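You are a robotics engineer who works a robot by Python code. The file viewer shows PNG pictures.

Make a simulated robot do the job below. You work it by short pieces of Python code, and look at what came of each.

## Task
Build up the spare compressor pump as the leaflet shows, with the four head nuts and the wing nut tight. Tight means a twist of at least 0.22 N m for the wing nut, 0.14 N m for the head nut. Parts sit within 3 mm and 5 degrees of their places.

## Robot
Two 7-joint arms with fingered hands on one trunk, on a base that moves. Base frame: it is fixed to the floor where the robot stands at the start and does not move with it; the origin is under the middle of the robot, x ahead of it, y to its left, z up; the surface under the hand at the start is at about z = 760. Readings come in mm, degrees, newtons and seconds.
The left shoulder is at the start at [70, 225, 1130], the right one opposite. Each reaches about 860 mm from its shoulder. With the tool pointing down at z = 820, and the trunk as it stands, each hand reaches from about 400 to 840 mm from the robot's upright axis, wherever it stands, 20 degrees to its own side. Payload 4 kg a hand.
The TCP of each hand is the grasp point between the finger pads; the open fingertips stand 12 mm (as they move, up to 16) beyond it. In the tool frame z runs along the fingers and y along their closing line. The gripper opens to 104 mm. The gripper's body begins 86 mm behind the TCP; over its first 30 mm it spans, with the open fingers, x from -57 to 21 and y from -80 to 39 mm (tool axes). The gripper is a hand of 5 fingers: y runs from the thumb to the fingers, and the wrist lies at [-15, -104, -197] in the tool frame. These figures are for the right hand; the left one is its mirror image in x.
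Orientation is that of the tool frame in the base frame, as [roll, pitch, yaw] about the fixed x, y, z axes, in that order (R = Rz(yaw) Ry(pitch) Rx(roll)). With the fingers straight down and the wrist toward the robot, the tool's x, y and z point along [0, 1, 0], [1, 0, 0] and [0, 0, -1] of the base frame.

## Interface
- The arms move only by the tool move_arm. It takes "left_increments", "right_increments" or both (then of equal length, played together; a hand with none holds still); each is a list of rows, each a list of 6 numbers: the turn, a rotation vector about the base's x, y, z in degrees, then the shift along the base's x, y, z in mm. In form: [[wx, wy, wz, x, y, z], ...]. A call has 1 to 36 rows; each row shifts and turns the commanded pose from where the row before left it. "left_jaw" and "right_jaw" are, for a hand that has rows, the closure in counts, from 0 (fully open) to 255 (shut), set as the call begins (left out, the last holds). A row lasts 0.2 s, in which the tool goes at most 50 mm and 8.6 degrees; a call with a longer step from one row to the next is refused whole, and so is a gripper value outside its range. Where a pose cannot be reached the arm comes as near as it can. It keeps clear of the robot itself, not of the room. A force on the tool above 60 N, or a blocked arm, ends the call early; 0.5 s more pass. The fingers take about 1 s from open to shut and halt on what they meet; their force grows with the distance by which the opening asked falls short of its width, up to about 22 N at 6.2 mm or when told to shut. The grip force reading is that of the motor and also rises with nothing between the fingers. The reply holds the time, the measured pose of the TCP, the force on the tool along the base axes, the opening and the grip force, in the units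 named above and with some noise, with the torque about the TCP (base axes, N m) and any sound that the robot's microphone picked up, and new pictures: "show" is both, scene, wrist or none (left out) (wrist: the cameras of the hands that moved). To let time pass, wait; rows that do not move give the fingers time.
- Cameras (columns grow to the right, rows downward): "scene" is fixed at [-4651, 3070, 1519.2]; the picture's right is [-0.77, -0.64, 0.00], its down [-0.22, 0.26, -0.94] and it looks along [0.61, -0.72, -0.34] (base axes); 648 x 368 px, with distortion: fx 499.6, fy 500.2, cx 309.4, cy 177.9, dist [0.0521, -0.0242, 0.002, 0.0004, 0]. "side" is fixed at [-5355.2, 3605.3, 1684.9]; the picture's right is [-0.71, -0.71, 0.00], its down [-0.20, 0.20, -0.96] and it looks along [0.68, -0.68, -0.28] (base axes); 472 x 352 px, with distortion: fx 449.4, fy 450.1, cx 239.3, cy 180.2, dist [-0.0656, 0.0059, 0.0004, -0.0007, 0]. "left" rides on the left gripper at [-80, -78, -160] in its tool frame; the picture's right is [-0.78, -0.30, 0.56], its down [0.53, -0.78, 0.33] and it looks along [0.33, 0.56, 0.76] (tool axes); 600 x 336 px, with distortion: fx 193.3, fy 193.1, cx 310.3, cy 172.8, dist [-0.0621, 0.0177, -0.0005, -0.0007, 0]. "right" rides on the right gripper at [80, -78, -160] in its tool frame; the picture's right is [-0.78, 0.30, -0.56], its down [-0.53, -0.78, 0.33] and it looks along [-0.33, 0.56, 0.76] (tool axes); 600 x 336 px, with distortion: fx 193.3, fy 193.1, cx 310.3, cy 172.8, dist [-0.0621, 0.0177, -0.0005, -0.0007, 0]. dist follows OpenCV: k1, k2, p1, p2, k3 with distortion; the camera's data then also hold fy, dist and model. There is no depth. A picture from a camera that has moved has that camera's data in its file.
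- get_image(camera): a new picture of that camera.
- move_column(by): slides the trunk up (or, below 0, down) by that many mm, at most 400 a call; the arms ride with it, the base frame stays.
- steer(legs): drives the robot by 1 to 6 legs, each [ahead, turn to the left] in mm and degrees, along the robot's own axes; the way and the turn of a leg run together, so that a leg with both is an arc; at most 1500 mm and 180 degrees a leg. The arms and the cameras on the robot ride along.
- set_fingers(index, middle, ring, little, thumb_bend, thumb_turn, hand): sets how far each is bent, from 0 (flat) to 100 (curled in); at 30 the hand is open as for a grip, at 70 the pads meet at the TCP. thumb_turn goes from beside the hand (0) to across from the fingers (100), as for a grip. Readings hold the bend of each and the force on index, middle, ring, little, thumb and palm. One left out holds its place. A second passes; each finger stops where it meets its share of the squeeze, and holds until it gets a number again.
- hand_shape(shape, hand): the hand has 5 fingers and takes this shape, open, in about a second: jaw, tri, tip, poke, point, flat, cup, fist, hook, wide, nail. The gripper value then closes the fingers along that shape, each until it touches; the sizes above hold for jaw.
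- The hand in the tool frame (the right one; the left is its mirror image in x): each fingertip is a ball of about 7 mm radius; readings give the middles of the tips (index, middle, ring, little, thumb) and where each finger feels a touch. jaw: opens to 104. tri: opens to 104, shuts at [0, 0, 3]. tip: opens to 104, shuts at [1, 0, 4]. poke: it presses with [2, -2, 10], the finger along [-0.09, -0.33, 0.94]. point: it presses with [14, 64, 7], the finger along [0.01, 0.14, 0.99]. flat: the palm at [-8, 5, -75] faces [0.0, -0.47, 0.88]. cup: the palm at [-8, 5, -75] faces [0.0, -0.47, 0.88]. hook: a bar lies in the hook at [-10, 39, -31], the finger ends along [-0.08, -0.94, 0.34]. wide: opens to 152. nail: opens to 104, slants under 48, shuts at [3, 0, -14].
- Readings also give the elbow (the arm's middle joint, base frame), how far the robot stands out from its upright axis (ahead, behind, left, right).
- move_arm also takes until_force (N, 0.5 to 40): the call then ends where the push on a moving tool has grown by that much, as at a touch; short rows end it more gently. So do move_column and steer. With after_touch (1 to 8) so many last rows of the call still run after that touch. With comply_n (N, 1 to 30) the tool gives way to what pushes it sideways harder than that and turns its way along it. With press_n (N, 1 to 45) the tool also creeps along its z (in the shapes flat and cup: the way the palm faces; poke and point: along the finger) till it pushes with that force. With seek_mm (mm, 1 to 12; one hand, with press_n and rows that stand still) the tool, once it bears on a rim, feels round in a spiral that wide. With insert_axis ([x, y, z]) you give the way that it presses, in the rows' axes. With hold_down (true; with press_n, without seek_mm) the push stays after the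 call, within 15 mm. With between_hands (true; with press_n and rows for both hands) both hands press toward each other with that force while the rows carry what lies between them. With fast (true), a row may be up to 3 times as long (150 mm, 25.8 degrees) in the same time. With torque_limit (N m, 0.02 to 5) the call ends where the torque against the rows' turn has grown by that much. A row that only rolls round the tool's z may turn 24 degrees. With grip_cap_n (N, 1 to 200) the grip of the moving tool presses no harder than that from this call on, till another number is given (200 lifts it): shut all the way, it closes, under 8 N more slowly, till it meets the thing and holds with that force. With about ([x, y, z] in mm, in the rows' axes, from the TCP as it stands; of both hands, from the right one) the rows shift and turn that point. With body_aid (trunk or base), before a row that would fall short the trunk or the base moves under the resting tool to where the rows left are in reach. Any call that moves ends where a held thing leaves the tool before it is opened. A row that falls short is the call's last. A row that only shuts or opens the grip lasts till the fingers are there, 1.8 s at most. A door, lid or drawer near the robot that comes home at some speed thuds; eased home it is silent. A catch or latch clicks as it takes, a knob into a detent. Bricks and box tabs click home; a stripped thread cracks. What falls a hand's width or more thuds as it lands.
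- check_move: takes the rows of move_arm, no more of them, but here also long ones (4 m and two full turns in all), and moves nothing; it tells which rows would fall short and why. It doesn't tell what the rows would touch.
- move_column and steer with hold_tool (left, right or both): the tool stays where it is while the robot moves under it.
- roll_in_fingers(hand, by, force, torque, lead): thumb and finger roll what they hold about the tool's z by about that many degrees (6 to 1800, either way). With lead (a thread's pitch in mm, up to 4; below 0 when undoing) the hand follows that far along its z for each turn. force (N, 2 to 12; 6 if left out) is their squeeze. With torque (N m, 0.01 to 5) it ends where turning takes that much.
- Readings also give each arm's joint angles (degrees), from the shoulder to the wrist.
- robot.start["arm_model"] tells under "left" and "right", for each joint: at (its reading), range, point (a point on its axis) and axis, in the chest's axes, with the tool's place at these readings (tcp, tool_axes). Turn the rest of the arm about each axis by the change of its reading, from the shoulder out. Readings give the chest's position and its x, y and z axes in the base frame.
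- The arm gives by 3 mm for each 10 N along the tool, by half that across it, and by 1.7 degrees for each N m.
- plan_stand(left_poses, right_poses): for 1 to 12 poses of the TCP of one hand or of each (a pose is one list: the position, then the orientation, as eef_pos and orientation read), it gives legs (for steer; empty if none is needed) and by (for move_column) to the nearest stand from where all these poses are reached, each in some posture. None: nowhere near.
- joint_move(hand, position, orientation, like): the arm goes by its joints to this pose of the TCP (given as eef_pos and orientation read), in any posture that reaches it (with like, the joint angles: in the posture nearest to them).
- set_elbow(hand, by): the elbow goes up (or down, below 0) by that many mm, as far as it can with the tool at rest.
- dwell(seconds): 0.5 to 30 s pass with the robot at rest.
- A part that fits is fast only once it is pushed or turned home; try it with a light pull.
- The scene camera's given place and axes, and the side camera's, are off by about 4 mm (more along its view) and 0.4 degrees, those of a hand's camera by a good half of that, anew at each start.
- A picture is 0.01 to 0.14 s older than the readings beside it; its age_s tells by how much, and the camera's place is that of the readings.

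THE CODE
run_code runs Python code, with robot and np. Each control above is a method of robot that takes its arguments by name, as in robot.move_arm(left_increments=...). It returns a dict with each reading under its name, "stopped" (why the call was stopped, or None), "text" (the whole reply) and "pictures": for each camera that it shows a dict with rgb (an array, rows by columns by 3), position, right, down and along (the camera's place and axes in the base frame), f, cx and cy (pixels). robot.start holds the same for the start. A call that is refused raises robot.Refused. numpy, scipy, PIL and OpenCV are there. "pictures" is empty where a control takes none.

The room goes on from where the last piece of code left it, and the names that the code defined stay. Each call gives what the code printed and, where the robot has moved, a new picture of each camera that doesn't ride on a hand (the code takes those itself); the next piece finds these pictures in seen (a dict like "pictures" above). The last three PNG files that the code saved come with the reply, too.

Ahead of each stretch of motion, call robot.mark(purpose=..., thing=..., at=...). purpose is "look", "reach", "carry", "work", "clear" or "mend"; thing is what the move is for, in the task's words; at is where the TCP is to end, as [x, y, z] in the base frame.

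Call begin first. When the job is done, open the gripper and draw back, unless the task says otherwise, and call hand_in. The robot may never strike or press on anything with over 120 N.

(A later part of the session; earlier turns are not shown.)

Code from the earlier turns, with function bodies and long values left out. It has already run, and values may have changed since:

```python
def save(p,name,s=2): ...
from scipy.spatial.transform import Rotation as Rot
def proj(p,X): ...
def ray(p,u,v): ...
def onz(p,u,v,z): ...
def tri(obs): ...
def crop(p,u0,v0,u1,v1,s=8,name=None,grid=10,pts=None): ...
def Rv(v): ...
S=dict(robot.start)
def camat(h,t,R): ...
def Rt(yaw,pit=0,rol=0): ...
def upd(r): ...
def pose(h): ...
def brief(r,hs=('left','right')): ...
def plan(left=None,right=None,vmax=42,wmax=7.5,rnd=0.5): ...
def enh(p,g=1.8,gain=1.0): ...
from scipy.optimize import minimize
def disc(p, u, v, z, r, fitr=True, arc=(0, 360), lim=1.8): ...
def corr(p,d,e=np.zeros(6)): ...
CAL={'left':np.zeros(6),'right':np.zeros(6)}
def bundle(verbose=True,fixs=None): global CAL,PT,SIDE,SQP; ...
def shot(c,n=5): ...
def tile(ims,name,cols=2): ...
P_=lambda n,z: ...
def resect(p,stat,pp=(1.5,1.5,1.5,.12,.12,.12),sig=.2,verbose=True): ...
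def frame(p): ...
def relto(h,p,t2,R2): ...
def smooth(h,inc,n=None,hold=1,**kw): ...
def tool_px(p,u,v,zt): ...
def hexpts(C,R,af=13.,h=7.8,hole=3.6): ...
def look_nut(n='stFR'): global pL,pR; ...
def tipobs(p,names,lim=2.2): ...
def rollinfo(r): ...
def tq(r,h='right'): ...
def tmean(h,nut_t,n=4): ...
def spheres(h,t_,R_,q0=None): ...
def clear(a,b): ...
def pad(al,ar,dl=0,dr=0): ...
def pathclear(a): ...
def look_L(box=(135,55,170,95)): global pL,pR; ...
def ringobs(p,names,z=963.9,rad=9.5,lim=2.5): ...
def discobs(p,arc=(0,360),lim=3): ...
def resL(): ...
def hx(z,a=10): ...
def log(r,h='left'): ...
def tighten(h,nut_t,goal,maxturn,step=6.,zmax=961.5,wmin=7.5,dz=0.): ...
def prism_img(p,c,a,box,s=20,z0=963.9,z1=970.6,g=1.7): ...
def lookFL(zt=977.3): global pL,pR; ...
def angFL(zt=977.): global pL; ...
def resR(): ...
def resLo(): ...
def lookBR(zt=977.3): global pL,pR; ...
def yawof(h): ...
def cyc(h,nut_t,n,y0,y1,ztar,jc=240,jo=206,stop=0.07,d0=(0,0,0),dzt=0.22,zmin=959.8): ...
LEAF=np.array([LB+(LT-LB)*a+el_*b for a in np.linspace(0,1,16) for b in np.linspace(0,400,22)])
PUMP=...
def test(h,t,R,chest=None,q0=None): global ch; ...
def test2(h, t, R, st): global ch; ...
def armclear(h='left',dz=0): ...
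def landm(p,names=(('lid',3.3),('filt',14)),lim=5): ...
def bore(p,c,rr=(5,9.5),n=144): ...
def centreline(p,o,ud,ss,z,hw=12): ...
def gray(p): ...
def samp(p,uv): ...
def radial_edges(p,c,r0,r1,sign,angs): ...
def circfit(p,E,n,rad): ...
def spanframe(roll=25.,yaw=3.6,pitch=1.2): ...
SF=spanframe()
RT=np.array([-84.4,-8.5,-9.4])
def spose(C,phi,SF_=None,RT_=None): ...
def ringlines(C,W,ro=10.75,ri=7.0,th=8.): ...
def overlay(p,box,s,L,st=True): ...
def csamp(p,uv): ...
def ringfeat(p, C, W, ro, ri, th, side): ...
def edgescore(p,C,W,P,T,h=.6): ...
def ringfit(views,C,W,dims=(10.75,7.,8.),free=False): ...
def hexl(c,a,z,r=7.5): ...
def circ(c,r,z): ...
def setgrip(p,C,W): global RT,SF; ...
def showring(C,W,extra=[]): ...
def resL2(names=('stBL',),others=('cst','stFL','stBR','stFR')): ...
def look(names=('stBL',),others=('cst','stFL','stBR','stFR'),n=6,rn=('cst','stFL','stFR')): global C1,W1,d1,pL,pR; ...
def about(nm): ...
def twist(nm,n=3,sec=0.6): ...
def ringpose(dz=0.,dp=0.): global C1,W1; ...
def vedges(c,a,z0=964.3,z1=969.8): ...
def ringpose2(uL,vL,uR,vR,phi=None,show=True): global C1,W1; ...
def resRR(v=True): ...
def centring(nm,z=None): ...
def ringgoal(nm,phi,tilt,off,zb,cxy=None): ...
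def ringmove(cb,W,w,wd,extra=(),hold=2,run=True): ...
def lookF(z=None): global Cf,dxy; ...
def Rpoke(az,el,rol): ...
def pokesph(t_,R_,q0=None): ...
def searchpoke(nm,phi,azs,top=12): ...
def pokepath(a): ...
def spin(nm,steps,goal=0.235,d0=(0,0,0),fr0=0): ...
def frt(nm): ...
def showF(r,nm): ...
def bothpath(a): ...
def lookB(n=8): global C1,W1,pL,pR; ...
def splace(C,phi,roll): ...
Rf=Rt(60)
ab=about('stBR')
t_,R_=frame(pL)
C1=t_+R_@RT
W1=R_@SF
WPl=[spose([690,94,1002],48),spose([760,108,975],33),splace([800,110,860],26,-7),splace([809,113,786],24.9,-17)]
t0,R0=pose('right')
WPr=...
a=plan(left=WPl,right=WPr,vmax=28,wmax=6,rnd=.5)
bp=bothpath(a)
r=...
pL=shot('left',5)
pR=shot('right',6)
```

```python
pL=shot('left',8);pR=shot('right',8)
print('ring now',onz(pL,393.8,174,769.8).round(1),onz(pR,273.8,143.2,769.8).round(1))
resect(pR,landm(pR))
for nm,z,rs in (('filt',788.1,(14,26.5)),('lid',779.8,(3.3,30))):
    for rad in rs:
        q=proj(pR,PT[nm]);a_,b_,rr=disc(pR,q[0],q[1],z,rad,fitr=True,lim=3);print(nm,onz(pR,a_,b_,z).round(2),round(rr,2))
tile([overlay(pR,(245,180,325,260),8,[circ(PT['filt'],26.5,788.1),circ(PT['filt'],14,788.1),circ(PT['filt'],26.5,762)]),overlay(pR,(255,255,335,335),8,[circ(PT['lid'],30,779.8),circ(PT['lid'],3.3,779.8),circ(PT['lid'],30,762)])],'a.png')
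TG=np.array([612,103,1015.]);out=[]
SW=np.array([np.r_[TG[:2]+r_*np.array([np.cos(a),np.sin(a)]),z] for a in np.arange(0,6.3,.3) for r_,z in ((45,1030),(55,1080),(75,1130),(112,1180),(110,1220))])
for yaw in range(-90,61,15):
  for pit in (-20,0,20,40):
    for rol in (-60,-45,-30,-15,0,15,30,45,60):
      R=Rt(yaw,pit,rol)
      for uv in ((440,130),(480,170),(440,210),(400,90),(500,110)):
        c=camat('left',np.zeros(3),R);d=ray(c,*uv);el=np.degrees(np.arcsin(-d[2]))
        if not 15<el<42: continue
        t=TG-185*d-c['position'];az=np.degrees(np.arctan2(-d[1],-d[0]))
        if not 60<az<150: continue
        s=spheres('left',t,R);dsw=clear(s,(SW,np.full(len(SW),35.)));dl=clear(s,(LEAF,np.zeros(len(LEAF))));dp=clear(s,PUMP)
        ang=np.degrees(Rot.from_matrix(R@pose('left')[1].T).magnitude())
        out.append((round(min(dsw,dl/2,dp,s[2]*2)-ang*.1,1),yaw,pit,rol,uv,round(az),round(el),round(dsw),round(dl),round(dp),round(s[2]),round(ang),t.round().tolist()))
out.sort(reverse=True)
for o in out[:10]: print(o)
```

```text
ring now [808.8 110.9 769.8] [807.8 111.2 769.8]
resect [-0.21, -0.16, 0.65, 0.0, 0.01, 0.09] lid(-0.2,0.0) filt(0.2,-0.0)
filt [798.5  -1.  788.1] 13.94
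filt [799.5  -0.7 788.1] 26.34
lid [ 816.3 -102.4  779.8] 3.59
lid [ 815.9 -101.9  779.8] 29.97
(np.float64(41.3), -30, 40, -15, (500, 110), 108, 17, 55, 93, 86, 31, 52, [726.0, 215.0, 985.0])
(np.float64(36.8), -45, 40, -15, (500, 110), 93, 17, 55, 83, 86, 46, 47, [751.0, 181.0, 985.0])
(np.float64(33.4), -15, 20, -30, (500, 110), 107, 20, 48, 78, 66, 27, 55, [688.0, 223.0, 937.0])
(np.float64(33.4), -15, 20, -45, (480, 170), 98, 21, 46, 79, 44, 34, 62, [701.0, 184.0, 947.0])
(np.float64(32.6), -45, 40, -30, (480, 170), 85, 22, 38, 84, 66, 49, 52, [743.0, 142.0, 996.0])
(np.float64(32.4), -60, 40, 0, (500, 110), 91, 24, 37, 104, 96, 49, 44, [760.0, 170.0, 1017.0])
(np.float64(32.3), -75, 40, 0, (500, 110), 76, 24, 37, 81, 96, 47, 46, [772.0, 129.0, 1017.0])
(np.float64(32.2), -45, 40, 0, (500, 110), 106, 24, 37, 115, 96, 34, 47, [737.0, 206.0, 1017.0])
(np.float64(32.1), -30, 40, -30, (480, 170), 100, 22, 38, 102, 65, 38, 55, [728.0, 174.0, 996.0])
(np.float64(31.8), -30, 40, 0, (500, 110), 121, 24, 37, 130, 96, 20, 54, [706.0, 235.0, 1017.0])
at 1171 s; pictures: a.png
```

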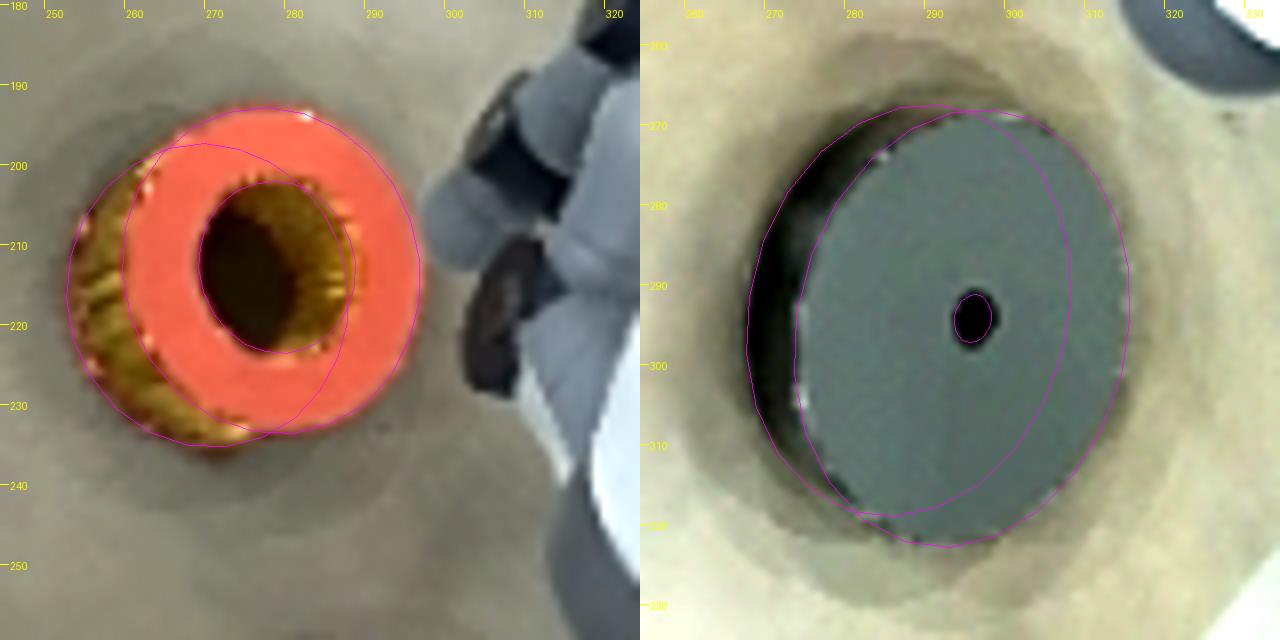

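```python
t_,R_=frame(pR);offR=pose('right')[0]-t_;print(offR)
Lw=(np.array([748,186,985.]),Rt(-42,40,-15))
Fc=np.array([799.0,-0.9,0]);tg=Fc+Rf@np.array([2.5,0,0])+[0,0,780]+np.clip(offR,-2,2)
robot.mark(purpose="reach",thing="filter",at=tg.round().tolist())
r=upd(robot.hand_shape(shape='tri',hand='right'));print(r['right_fingertips'])
WPl=[(np.array([868,150,860.]),Rt(-58,10,-8)),(np.array([800,170,955.]),Rt(-48,32,-14)),Lw]
WPr=[(tg+[0,0,32],Rf)]
for w in WPl: print(test2('left',*w,(160,-1,0,1043))[0])
a=plan(left=WPl,right=WPr,vmax=36,wmax=7,rnd=.5);print(pathclear(a),robot.check_move(**a)['text'][:60])
```

```text
[-1.3  0.4  1.7]
[[5.9, 54.2, 3.3], [-8.9, 52.2, 4.0], [-25.4, -7.0, -56.1], [-36.2, -8.0, -61.2], [-0.3, -56.3, 2.6]]
m44 leaf7 pump112
m51 leaf50 pump109
m43 leaf87 pump85
[(91, 69, 82), (86, 86, 80), (81, 102, 78), (76, 105, 74), (81, 102, 71), (95, 104, 68), (116, 102, 65), (140, 89, 62), (159, 81, 61), (166, 79, 60)] every row is in reach
left fingertips at the last pose, as n
at 1172 s; pictures: scene, side
```

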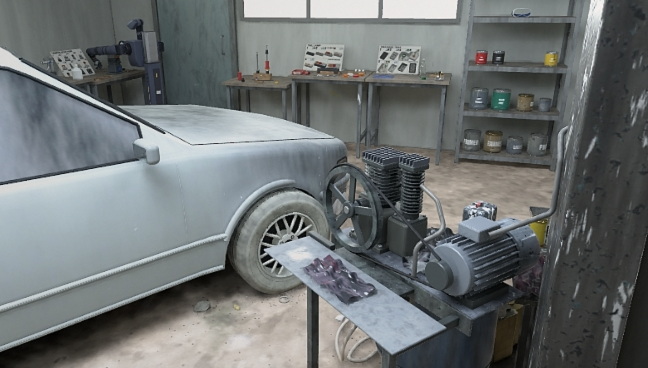

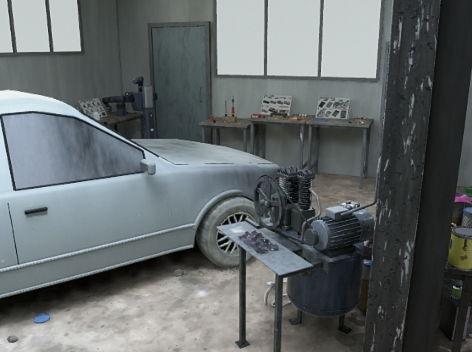

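```python
def leafpath(a):
    P=list(pose('left'));q=S['left_joint angles'];o=[]
    for row in a['left_increments']:
        row=np.array(row);P=[P[0]+row[3:],Rv(row[:3])@P[1]];s=spheres('left',*P,q);q=s[3];o.append(round(clear(s,(LEAF,np.zeros(len(LEAF))))))
    return o
WPl=[(np.array([866,140,865.]),Rt(-56,0,3)),(np.array([805,152,955.]),Rt(-48,18,-3)),Lw]
a=plan(left=WPl,right=WPr,vmax=36,wmax=7,rnd=.5);lp=leafpath(a);pc=pathclear(a);print(lp,pc)
if min(lp)>30 and min(x[0] for x in pc)>40 and 'every row' in robot.check_move(**a)['text']:
    r=upd(robot.move_arm(**a,right_jaw=62));brief(r);print(r['right_fingertips'])
    pL=shot('left',5);pR=shot('right',6);save(pL,'a.png');resect(pR,landm(pR));t_,R_=frame(pR);print(t_,R_.T@(np.r_[799,-.9,788]-t_))
    crop(enh(pR,1.3),220,110,400,290,6,'b.png',pts=[PT['filt']])
```

```text
[42, 48, 63, 72, 79, 87, 90, 84, 84, 85, 87] [(88, 72, 82), (76, 80, 80), (65, 77, 78), (59, 70, 76), (64, 69, 73), (81, 76, 70), (103, 84, 67), (123, 85, 65), (145, 81, 62), (160, 79, 61), (166, 79, 60)]
t 1174.3 stopped None
  left [747.8, 185.8, 986.1] [139.4, 11.2, 38.3] F [0.4, 1.2, 0.3] T [0.01, 0.03, -0.02] w 26.4 g 0.0 ff [0.1, 0.1, 0.0, 0.0, 0.0, 0.0]
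  right [796.5, 0.2, 812.7] [-179.8, 0.0, 150.3] F [-1.7, 0.2, -0.2] T [-0.01, 0.03, 0.02] w 79.7 g 0.0 ff [0.0, 0.1, 0.0, 0.0, 0.0, 0.0]
[[9.5, 45.7, 3.5], [-9.7, 45.7, 4.5], [-25.4, -7.0, -56.1], [-37.5, -7.5, -61.8], [0.3, -47.5, 2.6]]
resect [-0.53, 0.43, -0.64, -0.03, 0.01, 0.12] lid(-0.2,0.1) filt(0.2,-0.1)
[797.2  -0.1 811.2] [-2.   0.2 23.2]
at 1174 s; pictures: scene, side, a.png, b.png
```

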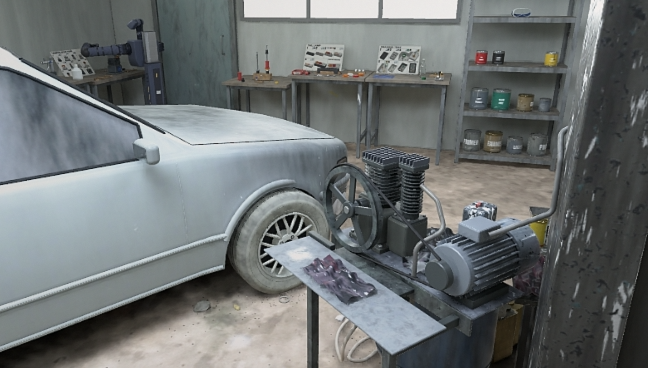

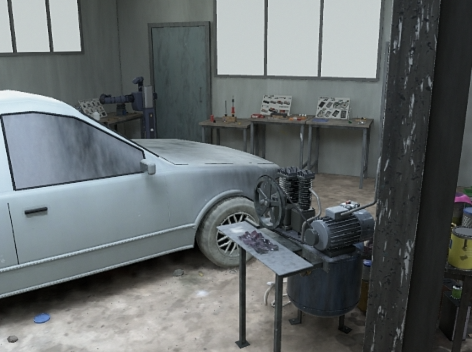

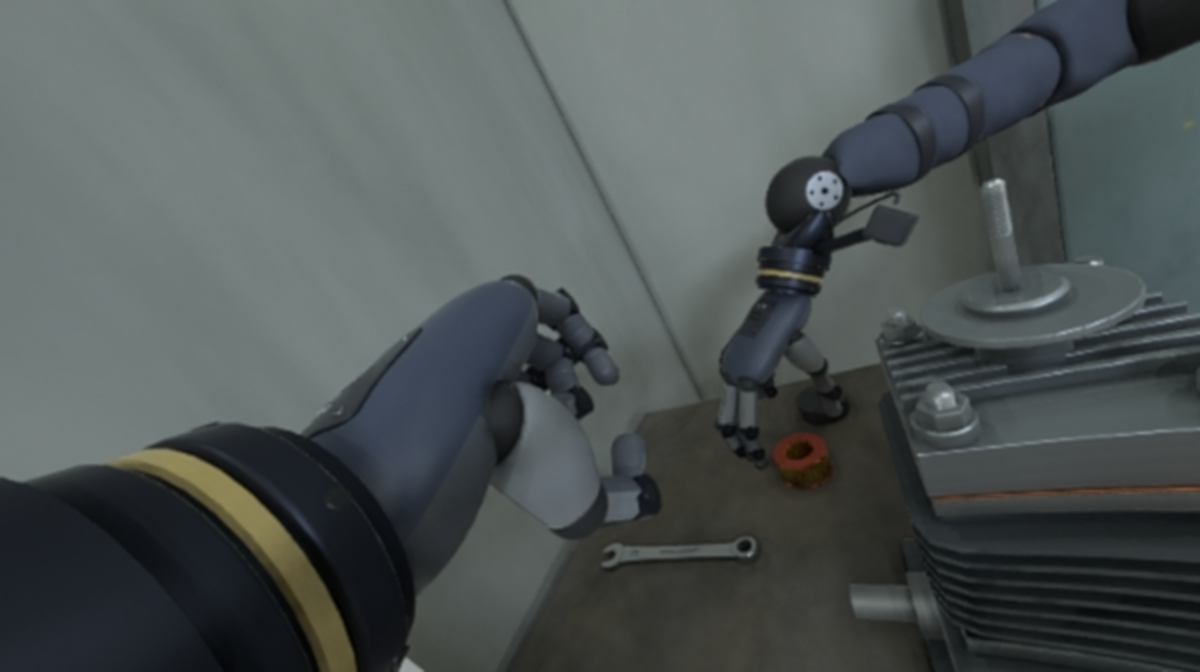

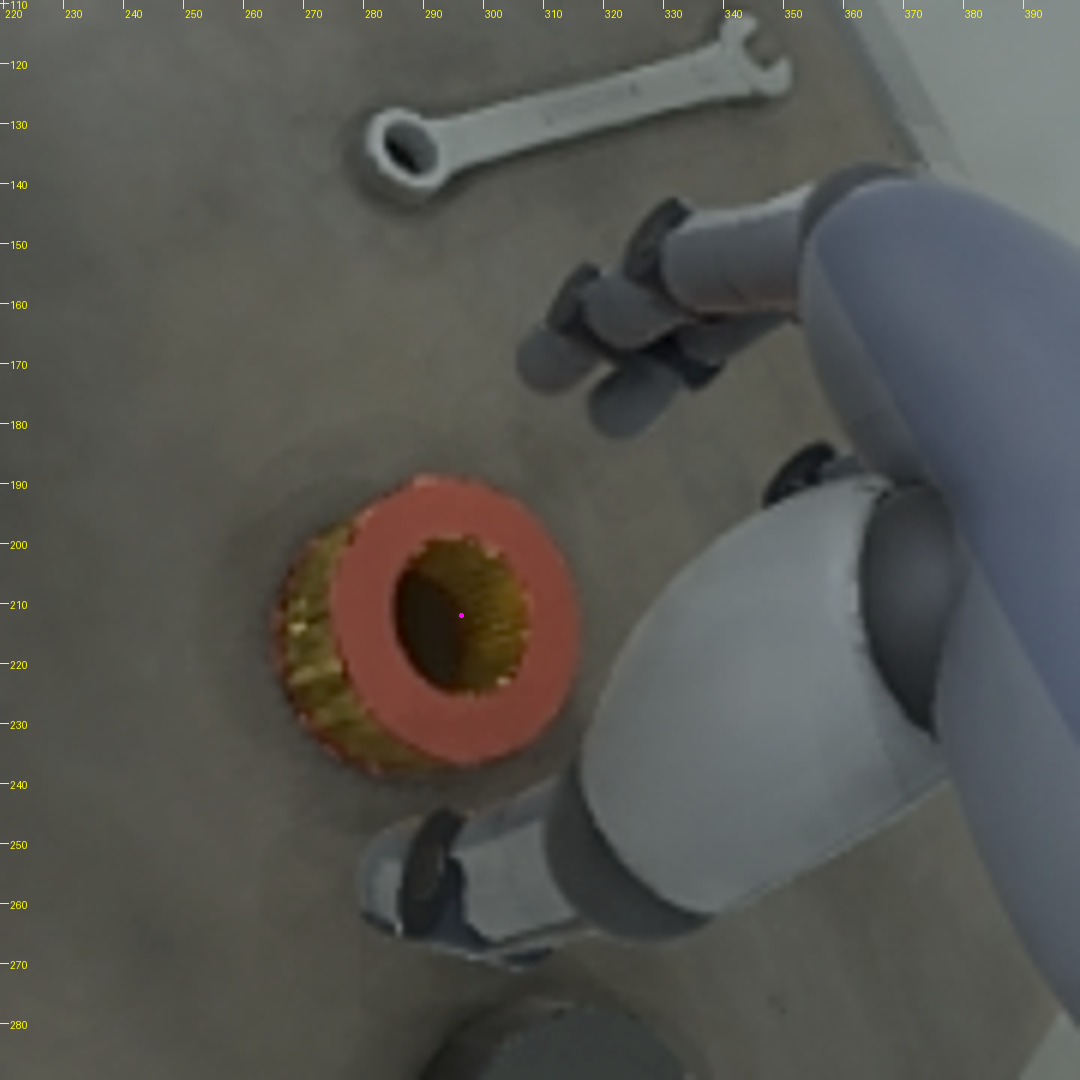

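```python
d=R_@np.array([-2.0,0.2,0])+[0,0,-31.2]
r=smooth('right',np.r_[0,0,0,d],n=4,hold=0)
r=upd(robot.move_arm(right_increments=[[0]*6],right_jaw=150,grip_cap_n=8));log(r,'right');print(r['right_finger forces'],r['right_touch'],r['right_fingertips'])
pR=shot('right',5);crop(enh(pR,1.3),240,130,380,270,7,'b.png',pts=[PT['filt']])
```

```text
t 1175.6 stopped None
  right [797.5, -1.2, 782.2] [-179.8, 0.0, 150.3] F [-0.1, 0.0, -0.1] T [-0.01, 0.06, 0.02] w 79.7 g 0.0 ff [0.0, 0.1, 0.1, 0.0, 0.0, 0.0]
t1177.1 [797.6, -1.2, 782.5] yaw60.3 F [0.01, -0.16, 0.17] T [0.02, 0.01, 0.01] w 45.2 g 7.7 ff 3.7 7.4 tips [9.5, 28.7, 3.3] [-0.5, -32.1, 3.2] touch [8.3, 23.8, 3.5] [1.0, -26.9, 2.9] 
[3.7, 3.8, 0.1, 0.1, 7.4, 0.0] [[8.3, 23.8, 3.5], [-6.7, 23.8, 4.4], None, None, [1.0, -26.9, 2.9]] [[9.5, 28.7, 3.3], [-8.9, 29.4, 3.8], [-24.6, -6.9, -60.8], [-35.8, -7.5, -66.8], [-0.5, -32.1, 3.2]]
at 1177 s; pictures: scene, side, b.png
```

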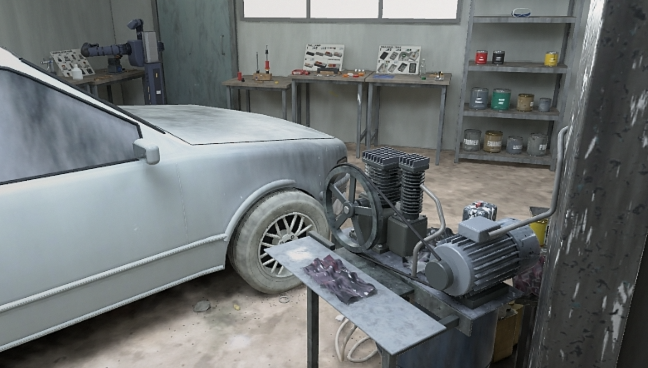

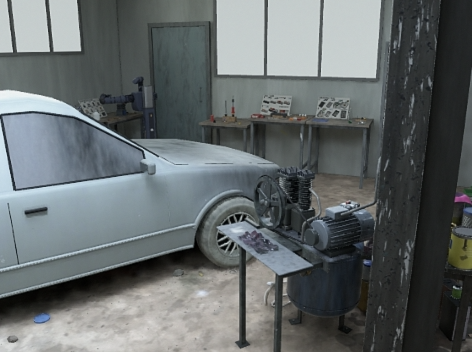

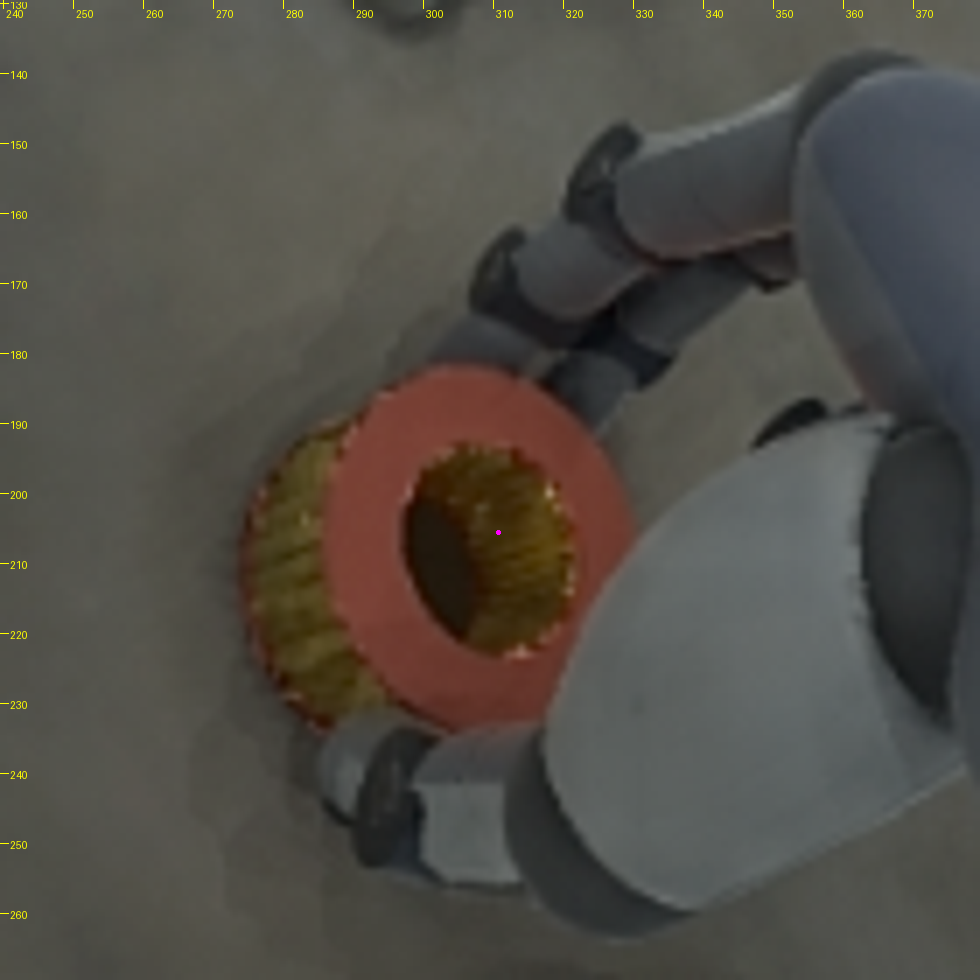

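```python
for cz in (1043,1130,1200):
    print(cz,[(y,test2('right',np.array([612,103,z]),Rt(y),(160,-1,0,cz))[0].split()[0]) for z in (1060,1005) for y in (-30,0,30,60,90,120,150)])
    print('  lid',[(y,test2('right',np.array([816,-102,774]),Rt(y),(160,-1,0,cz))[0].split()[0]) for y in (0,30,60,90)],'wn',[(y,test2('right',np.array([698,-180,775]),Rt(y),(160,-1,0,cz))[0].split()[0]) for y in (-60,-30,0,30,60,90,120)])
WPr=[(np.array([796,-1,830.]),Rf),(np.array([775,5,930.]),Rf),(np.array([715,42,1045.]),Rf),(np.array([640,88,1068.]),Rf),(np.array([612,103,1062.]),Rf)]
a=plan(right=WPr,vmax=40,wmax=7,rnd=.5);b=dict(a,left_increments=[[0]*6]*len(a['right_increments']));print(pathclear(b));print(robot.check_move(**a)['text'][:300])
```

```text
1043 [(-30, 'm15'), (0, 'm26'), (30, 'm34'), (60, 'm38'), (90, 'm35'), (120, 'm26'), (150, 'm9'), (-30, 'm15'), (0, 'm25'), (30, 'm35'), (60, 'm39'), (90, 'm37'), (120, 'm30'), (150, 'm14')]
  lid [(0, 'm45'), (30, 'm54'), (60, 'm52'), (90, 'm39')] wn [(-60, 'm20'), (-30, 'm27'), (0, 'm28'), (30, 'm32'), (60, 'm43'), (90, 'm45'), (120, 'm29')]
1130 [(-30, 'm14'), (0, 'm25'), (30, 'm35'), (60, 'm39'), (90, 'm37'), (120, 'm31'), (150, 'm17'), (-30, 'm14'), (0, 'm24'), (30, 'm34'), (60, 'm39'), (90, 'm38'), (120, 'm32'), (150, 'm21')]
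  lid [(0, 'm49'), (30, 'm51'), (60, 'm49'), (90, 'm33')] wn [(-60, 'm20'), (-30, 'm28'), (0, 'm33'), (30, 'm38'), (60, 'm48'), (90, 'm51'), (120, 'm33')]
1200 [(-30, 'm13'), (0, 'm24'), (30, 'm34'), (60, 'm38'), (90, 'm39'), (120, 'm32'), (150, 'm22'), (-30, 'm13'), (0, 'm23'), (30, 'm34'), (60, 'm37'), (90, 'm39'), (120, 'm33'), (150, 'm23')]
  lid [(0, 'm45'), (30, 'm48'), (60, 'm44'), (90, 'm-2')] wn [(-60, 'm21'), (-30, 'm32'), (0, 'm41'), (30, 'm45'), (60, 'm56'), (90, 'm52'), (120, 'm35')]
[(179, 78, 57), (166, 78, 63), (144, 78, 73), (125, 78, 84), (111, 78, 93), (97, 78, 86), (85, 78, 80), (78, 78, 76), (76, 78, 70), (78, 78, 57), (86, 78, 42), (92, 78, 34), (95, 78, 32)]
every row is in reach
right fingertips at the last pose, as now bent (base frame): [[619.0, 133.0, 1058.0], [635.0, 124.0, 1058.0], [630.0, 84.0, 1123.0], [639.0, 78.0, 1129.0], [596.0, 76.0, 1059.0]]
at 1177 s; pictures: scene, side
```

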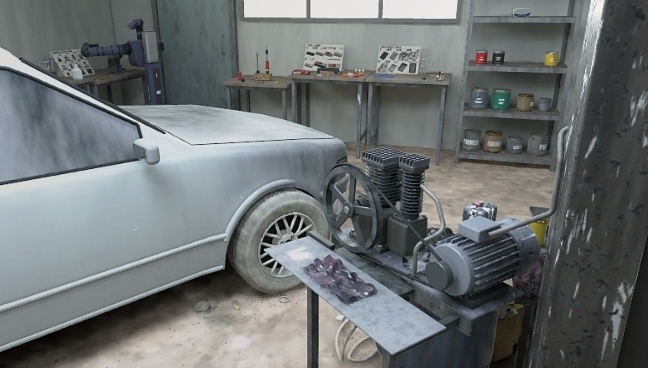

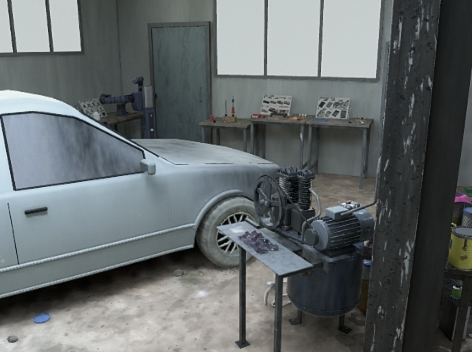

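```python
c0=np.array([611.5,103.3,0])-Rf@np.array([0.7,-0.9,0])+[-.8,.2,0]
WPr=[(np.array([796,-1,830.]),Rf),(np.array([775,5,930.]),Rf),(np.array([715,42,1050.]),Rf),(np.array([640,88,1072.]),Rf),(c0+[0,0,1066],Rf),(c0+[0,0,1045],Rf),(c0+[0,0,1019],Rf)]
a=plan(right=WPr,vmax=38,wmax=7,rnd=.35);P=pose('right')[0]+np.cumsum(np.array(a['right_increments'])[:,3:],0);print(P[-7:].round())
ok=all(np.linalg.norm(p[:2]-c0[:2])<5 or np.linalg.norm(p[:2]-c0[:2])>50 or p[2]>1056 for p in P);print(ok)
if ok:
    robot.mark(purpose="carry",thing="filter",at=(c0+[0,0,1003]).round().tolist())
    r=upd(robot.move_arm(**a));log(r,'right')
    pL=shot('left',6);pR=shot('right',6);crop(enh(pL,1.2),420,40,600,200,6,'a.png');crop(enh(pR,1.2),220,140,380,290,7,'b.png')
```

```text
[[ 716.   41. 1043.]
 [ 690.   57. 1057.]
 [ 661.   75. 1066.]
 [ 631.   93. 1069.]
 [ 613.  103. 1052.]
 [ 612.  104. 1029.]
 [ 612.  104. 1019.]]
True
t1180.5 [612.6, 105.4, 1019.7] yaw59.7 F [-0.4, 0.4, 0.6] T [-0.05, -0.04, 0.01] w 45.1 g 8.0 ff 3.7 7.3 tips [9.5, 28.7, 3.3] [0.9, -32.3, 3.2] touch [8.5, 23.5, 4.1] [1.4, -27.2, 3.3]
at 1181 s; pictures: scene, side, a.png, b.png
```

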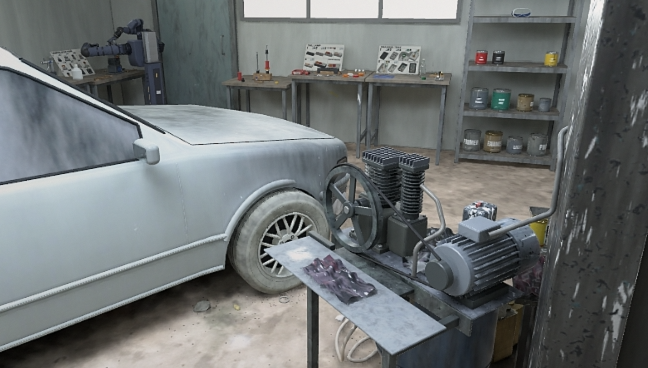

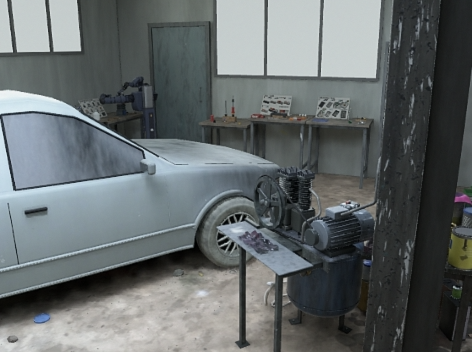

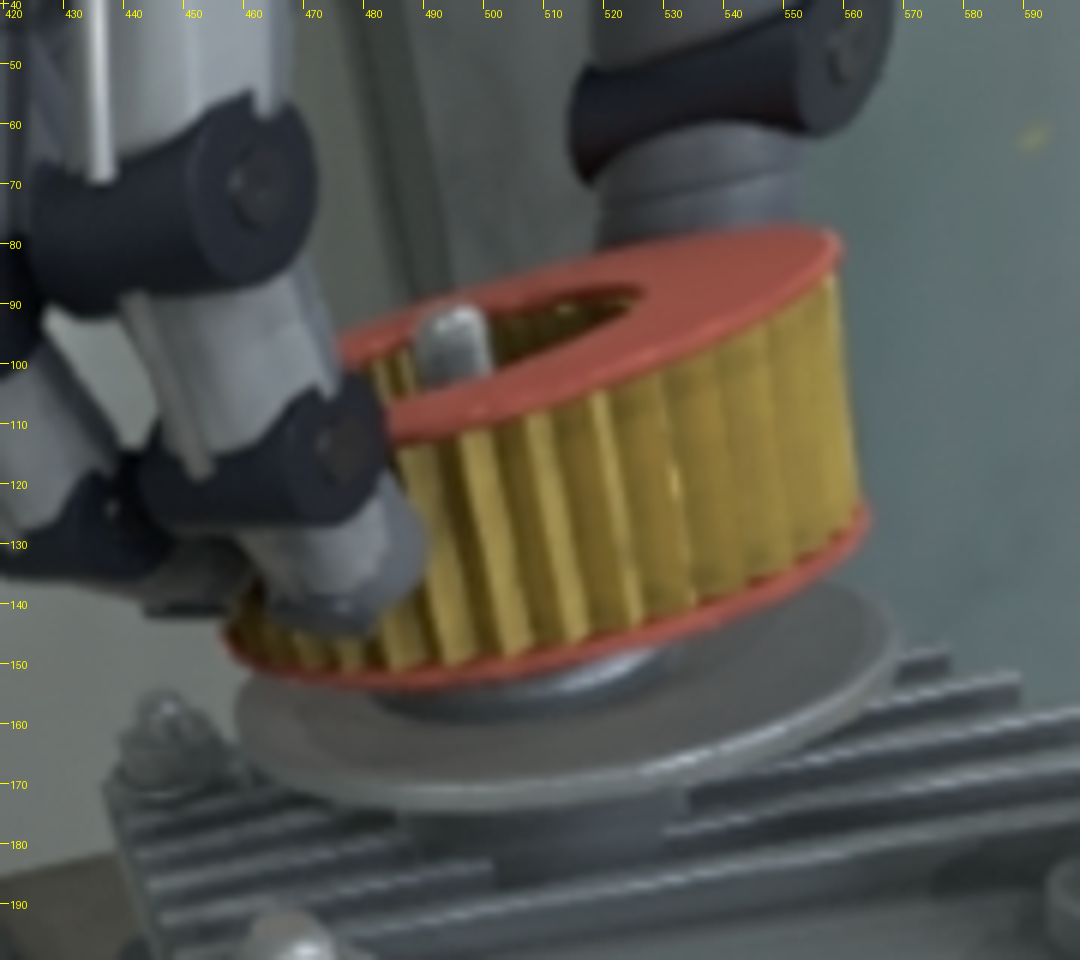

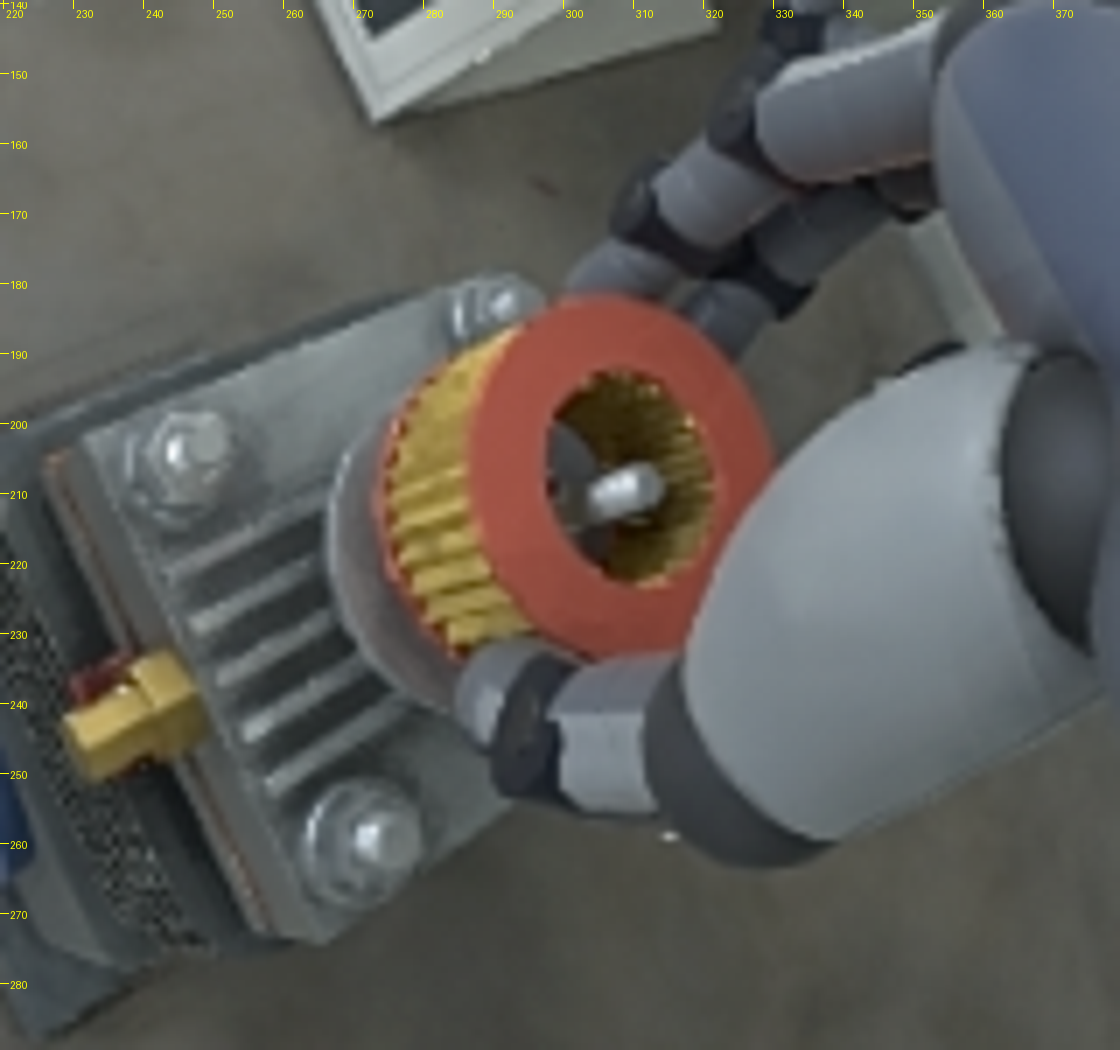

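```python
print(PT['disc'])
resect(pR,tipobs(pR,['stFL','stFR','cst','stBL'],lim=4),verbose=False);resect(pR,tipobs(pR,['stFL','stFR','cst'],lim=1.5)+tipobs(pR,['stBL'],lim=1.5))
LEFTCAM=None
def arcs_score(p,C,n,specs):
    W=Rot.align_vectors([n],[[0,0,1.]])[0].as_matrix();v=W.T@(p['position']-C);az=np.degrees(np.arctan2(v[1],v[0]));P=[];T=[]
    for (r_,z,a0,a1,k) in specs:
        for a in np.radians(az+np.linspace(a0,a1,k)): P.append([r_*np.cos(a),r_*np.sin(a),z]);T.append([-np.sin(a),np.cos(a),0])
    return edgescore(p,C,W,np.array(P),np.array(T))
q=proj(pL,PT['disc']);a_,b_,_=disc(pL,q[0],q[1],983.5,28,fitr=False,arc=(20,190),lim=5)
resect(pL,[(pL,'disc',a_,b_)]*2+tipobs(pL,['cst','stBL','stBR'],lim=4))
t_,R_=frame(pR);Cf=t_+R_@[0.7,-0.9,-7.5];print(Cf)
def f(x):
    C=Cf+x[:3];n=np.r_[x[3:5]/57.3,1];n/=np.linalg.norm(n)
    return -arcs_score(pR,C,n,[(13.95,0,0,355,36),(26.4,0,-60,-200,20),(26.4,0,-60,20,12),(26.4,-26,-60,15,14)])-arcs_score(pL,C,n,[(26.4,0,-200,-110,12),(26.4,0,110,200,12),(26.4,-26,-75,75,24)])
o=minimize(f,np.zeros(5),method='Nelder-Mead',options=dict(initial_simplex=np.r_[np.zeros((1,5)),np.diag([.7,.7,.7,1,1])],xatol=.01,fatol=1e-4));print(o.x.round(2));C=Cf+o.x[:3];n=np.r_[o.x[3:5]/57.3,1]
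Cb=C-26*n;print('top',C.round(2),'bottom',Cb.round(2),'move',(PT['disc']-Cb)[:2].round(2))
L=[circ(C,26.4,C[2]),circ(C,13.95,C[2]),circ(Cb,26.4,Cb[2]),circ(PT['disc'],28,983.5),circ(PT['disc'],13,988),circ(PT['cst'],2.4,1028.3)]
tile([overlay(pL,(440,65,580,185),6,L),overlay(pR,(255,170,345,250),9,L)],'a.png')
```

```text
[612.  103.  983.5]
resect [-0.03, 0.04, 2.28, 0.06, 0.01, 0.02] stFL(0.3,0.3) stFR(-0.2,-0.1) cst(-0.0,0.1) stBL(-0.1,-0.3)
resect [-1.64, 0.05, -0.99, -0.04, 0.1, -0.18] disc(1.6,-0.3) disc(1.6,-0.3) cst(-2.4,1.1) stBL(-0.1,0.3) stBR(-0.2,-0.1)
[ 613.1  106.7 1022.8]
[-0.2 -0.8 -0.5  0.8 -0.1]
top [ 612.9  105.9 1022.3] bottom [612.5 106.  996.3] move [-0.5 -3. ]
at 1181 s; pictures: a.png
```

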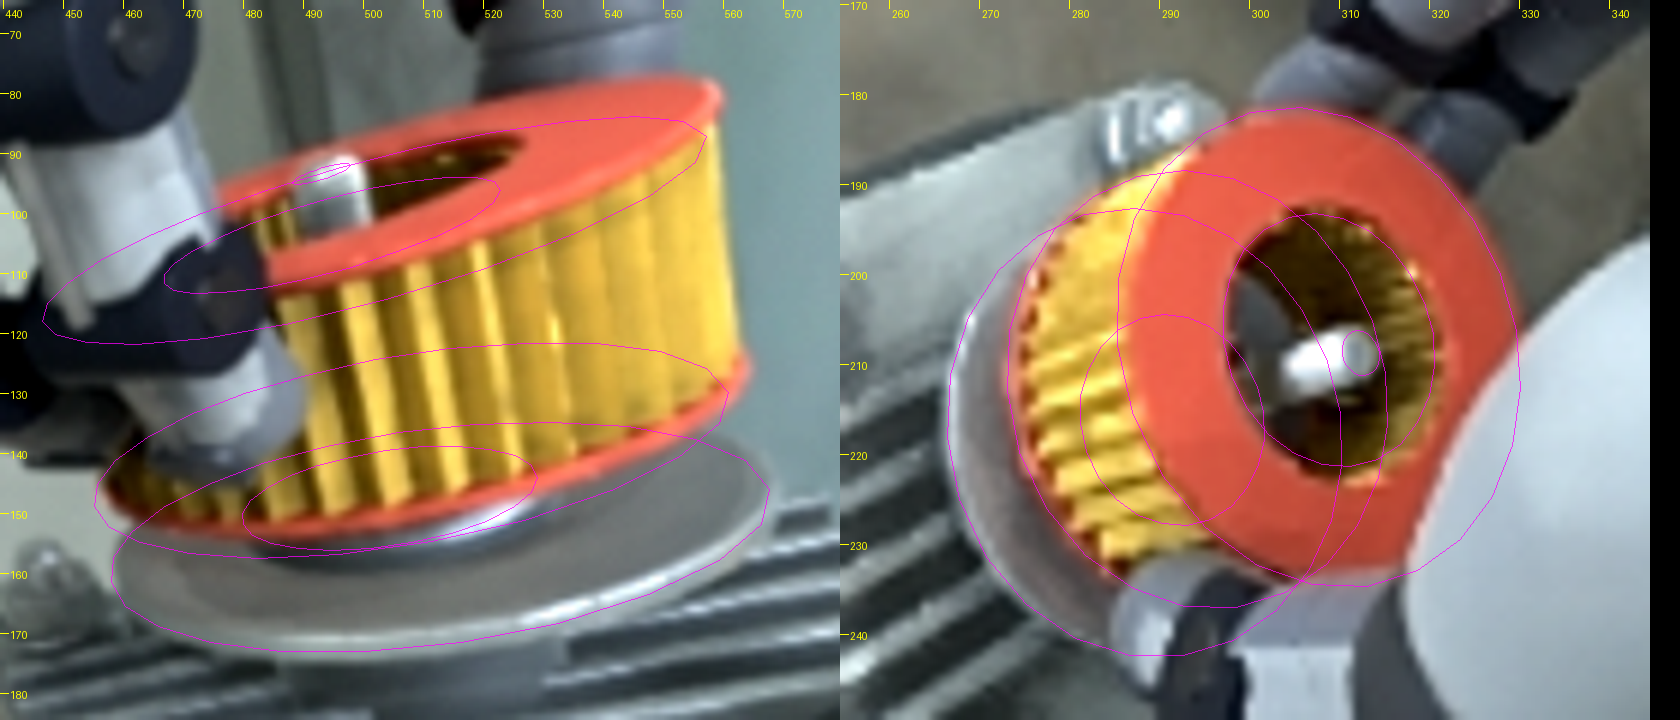

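```python
def camfit(p,score,pp=(1.5,1.5,1.5,.12,.12,.12),x0=None):
    def mk(d):
        c=corr(p,CAL[p['hand']],d);c['sp']=p['sp'];return c
    csamp(p,np.zeros((1,2)))
    f=lambda d:-score(mk(d))+.08*np.sum((d/np.array(pp))**2)
    x0=np.zeros(6) if x0 is None else x0
    o=minimize(f,x0,method='Nelder-Mead',options=dict(initial_simplex=x0+np.r_[np.zeros((1,6)),np.diag([.6,.6,.6,.1,.1,.1])],xatol=.005,fatol=1e-4,maxiter=2000))
    c=mk(o.x)
    for k in ['position','right','down','along']: p[k]=c[k]
    print('camfit',o.x.round(2).tolist());return o.x
x=resect(pL,[(pL,'cst',495.0,91.6),(pL,'stBR',447.3,156.3),(pL,'stBL',468.3,194.0),(pL,'disc',a_,b_)])
L=[circ(PT['disc'],28,983.5),circ(PT['disc'],13,983.5),circ(PT['cst'],2.4,1028.3),circ(PT['stBL'],3.2,977.35),circ(PT['stBR'],3.2,977.35),hexl(PT['stBL'],-10,970.6),circ(PT['stBL'],9.5,963.9)]
overlay(pL,(430,70,600,235),7,L).save('a.png')
```

```text
resect [-1.07, 0.42, 0.22, -0.01, -0.05, -0.18] cst(-0.2,0.5) stBR(-0.7,-0.6) stBL(0.1,0.3) disc(3.5,-1.0)
at 1181 s; pictures: a.png
```

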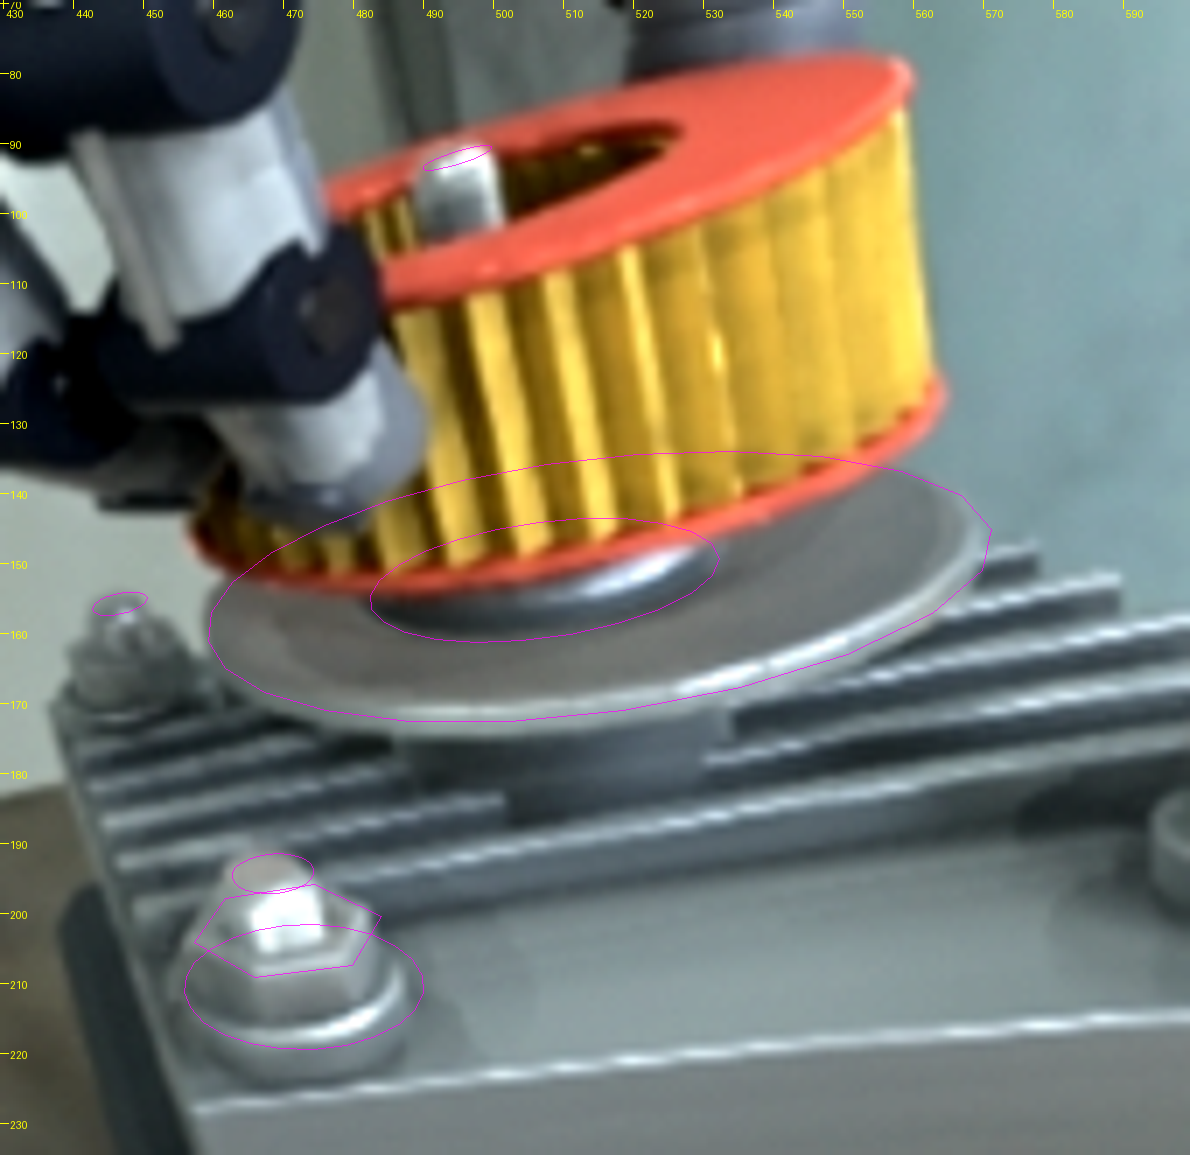

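```python
camfit(pL,lambda c:arcs_score(c,PT['disc'],[0,0,1],[(27.7,0,-100,105,30),(12.8,0,-70,70,10)])*2+arcs_score(c,PT['cst'],[0,0,1],[(2.4,0,100,260,6)])*.5-.3*np.sum((proj(c,PT['cst'])-[495,91.8])**2)-.3*np.sum((proj(c,PT['stBL'])-[468,194])**2),x0=x)
LEFTCAM={k:pL[k].copy() for k in ['position','right','down','along']}
X,e=tri([(pL,500.5,97.0),(pR,309.2,207.5)]);print(X,e)
best=None
for dz in (-1,0,1):
    Cf=X+[0,0,dz]
    o=minimize(f,np.zeros(5),method='Nelder-Mead',options=dict(initial_simplex=np.r_[np.zeros((1,5)),np.diag([.7,.7,.7,1,1])],xatol=.01,fatol=1e-4));print(round(o.fun,2),(Cf+o.x[:3]).round(2),o.x[3:].round(1))
    if best is None or o.fun<best[0]: best=(o.fun,Cf+o.x[:3],np.r_[o.x[3:5]/57.3,1])
_,C,n=best;Cb=C-26*n;print('top',C.round(2),'bottom',Cb.round(2),'move',(PT['disc']-Cb)[:2].round(2))
def tcirc(C,n,r):
    W=Rot.align_vectors([n/np.linalg.norm(n)],[[0,0,1.]])[0].as_matrix();a=np.radians(np.arange(0,361,10));return C+np.stack([r*np.cos(a),r*np.sin(a),0*a],1)@W.T
L=[tcirc(C,n,26.4),tcirc(C,n,13.95),tcirc(Cb,n,26.4),circ(PT['disc'],27.7,983.5),circ(PT['cst'],2.4,1028.3)]
tile([overlay(pL,(440,65,580,185),6,L),overlay(pR,(255,170,345,250),9,L)],'a.png')
```

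```text
camfit [-1.94, 0.36, -0.74, -0.08, 0.06, -0.07]
[ 609.8  104.9 1025.1] [[-1.5, -0.3], [-0.9, 0.0]]
-11.08 [ 611.3  104.9 1025.4] [ 0.1 -2.2]
-11.57 [ 611.9  105.3 1024.2] [0.5 1.1]
-11.57 [ 611.9  105.3 1024.2] [0.5 1.1]
top [ 611.9  105.3 1024.2] bottom [611.6 104.8 998.2] move [ 0.4 -1.8]
at 1181 s; pictures: a.png
```

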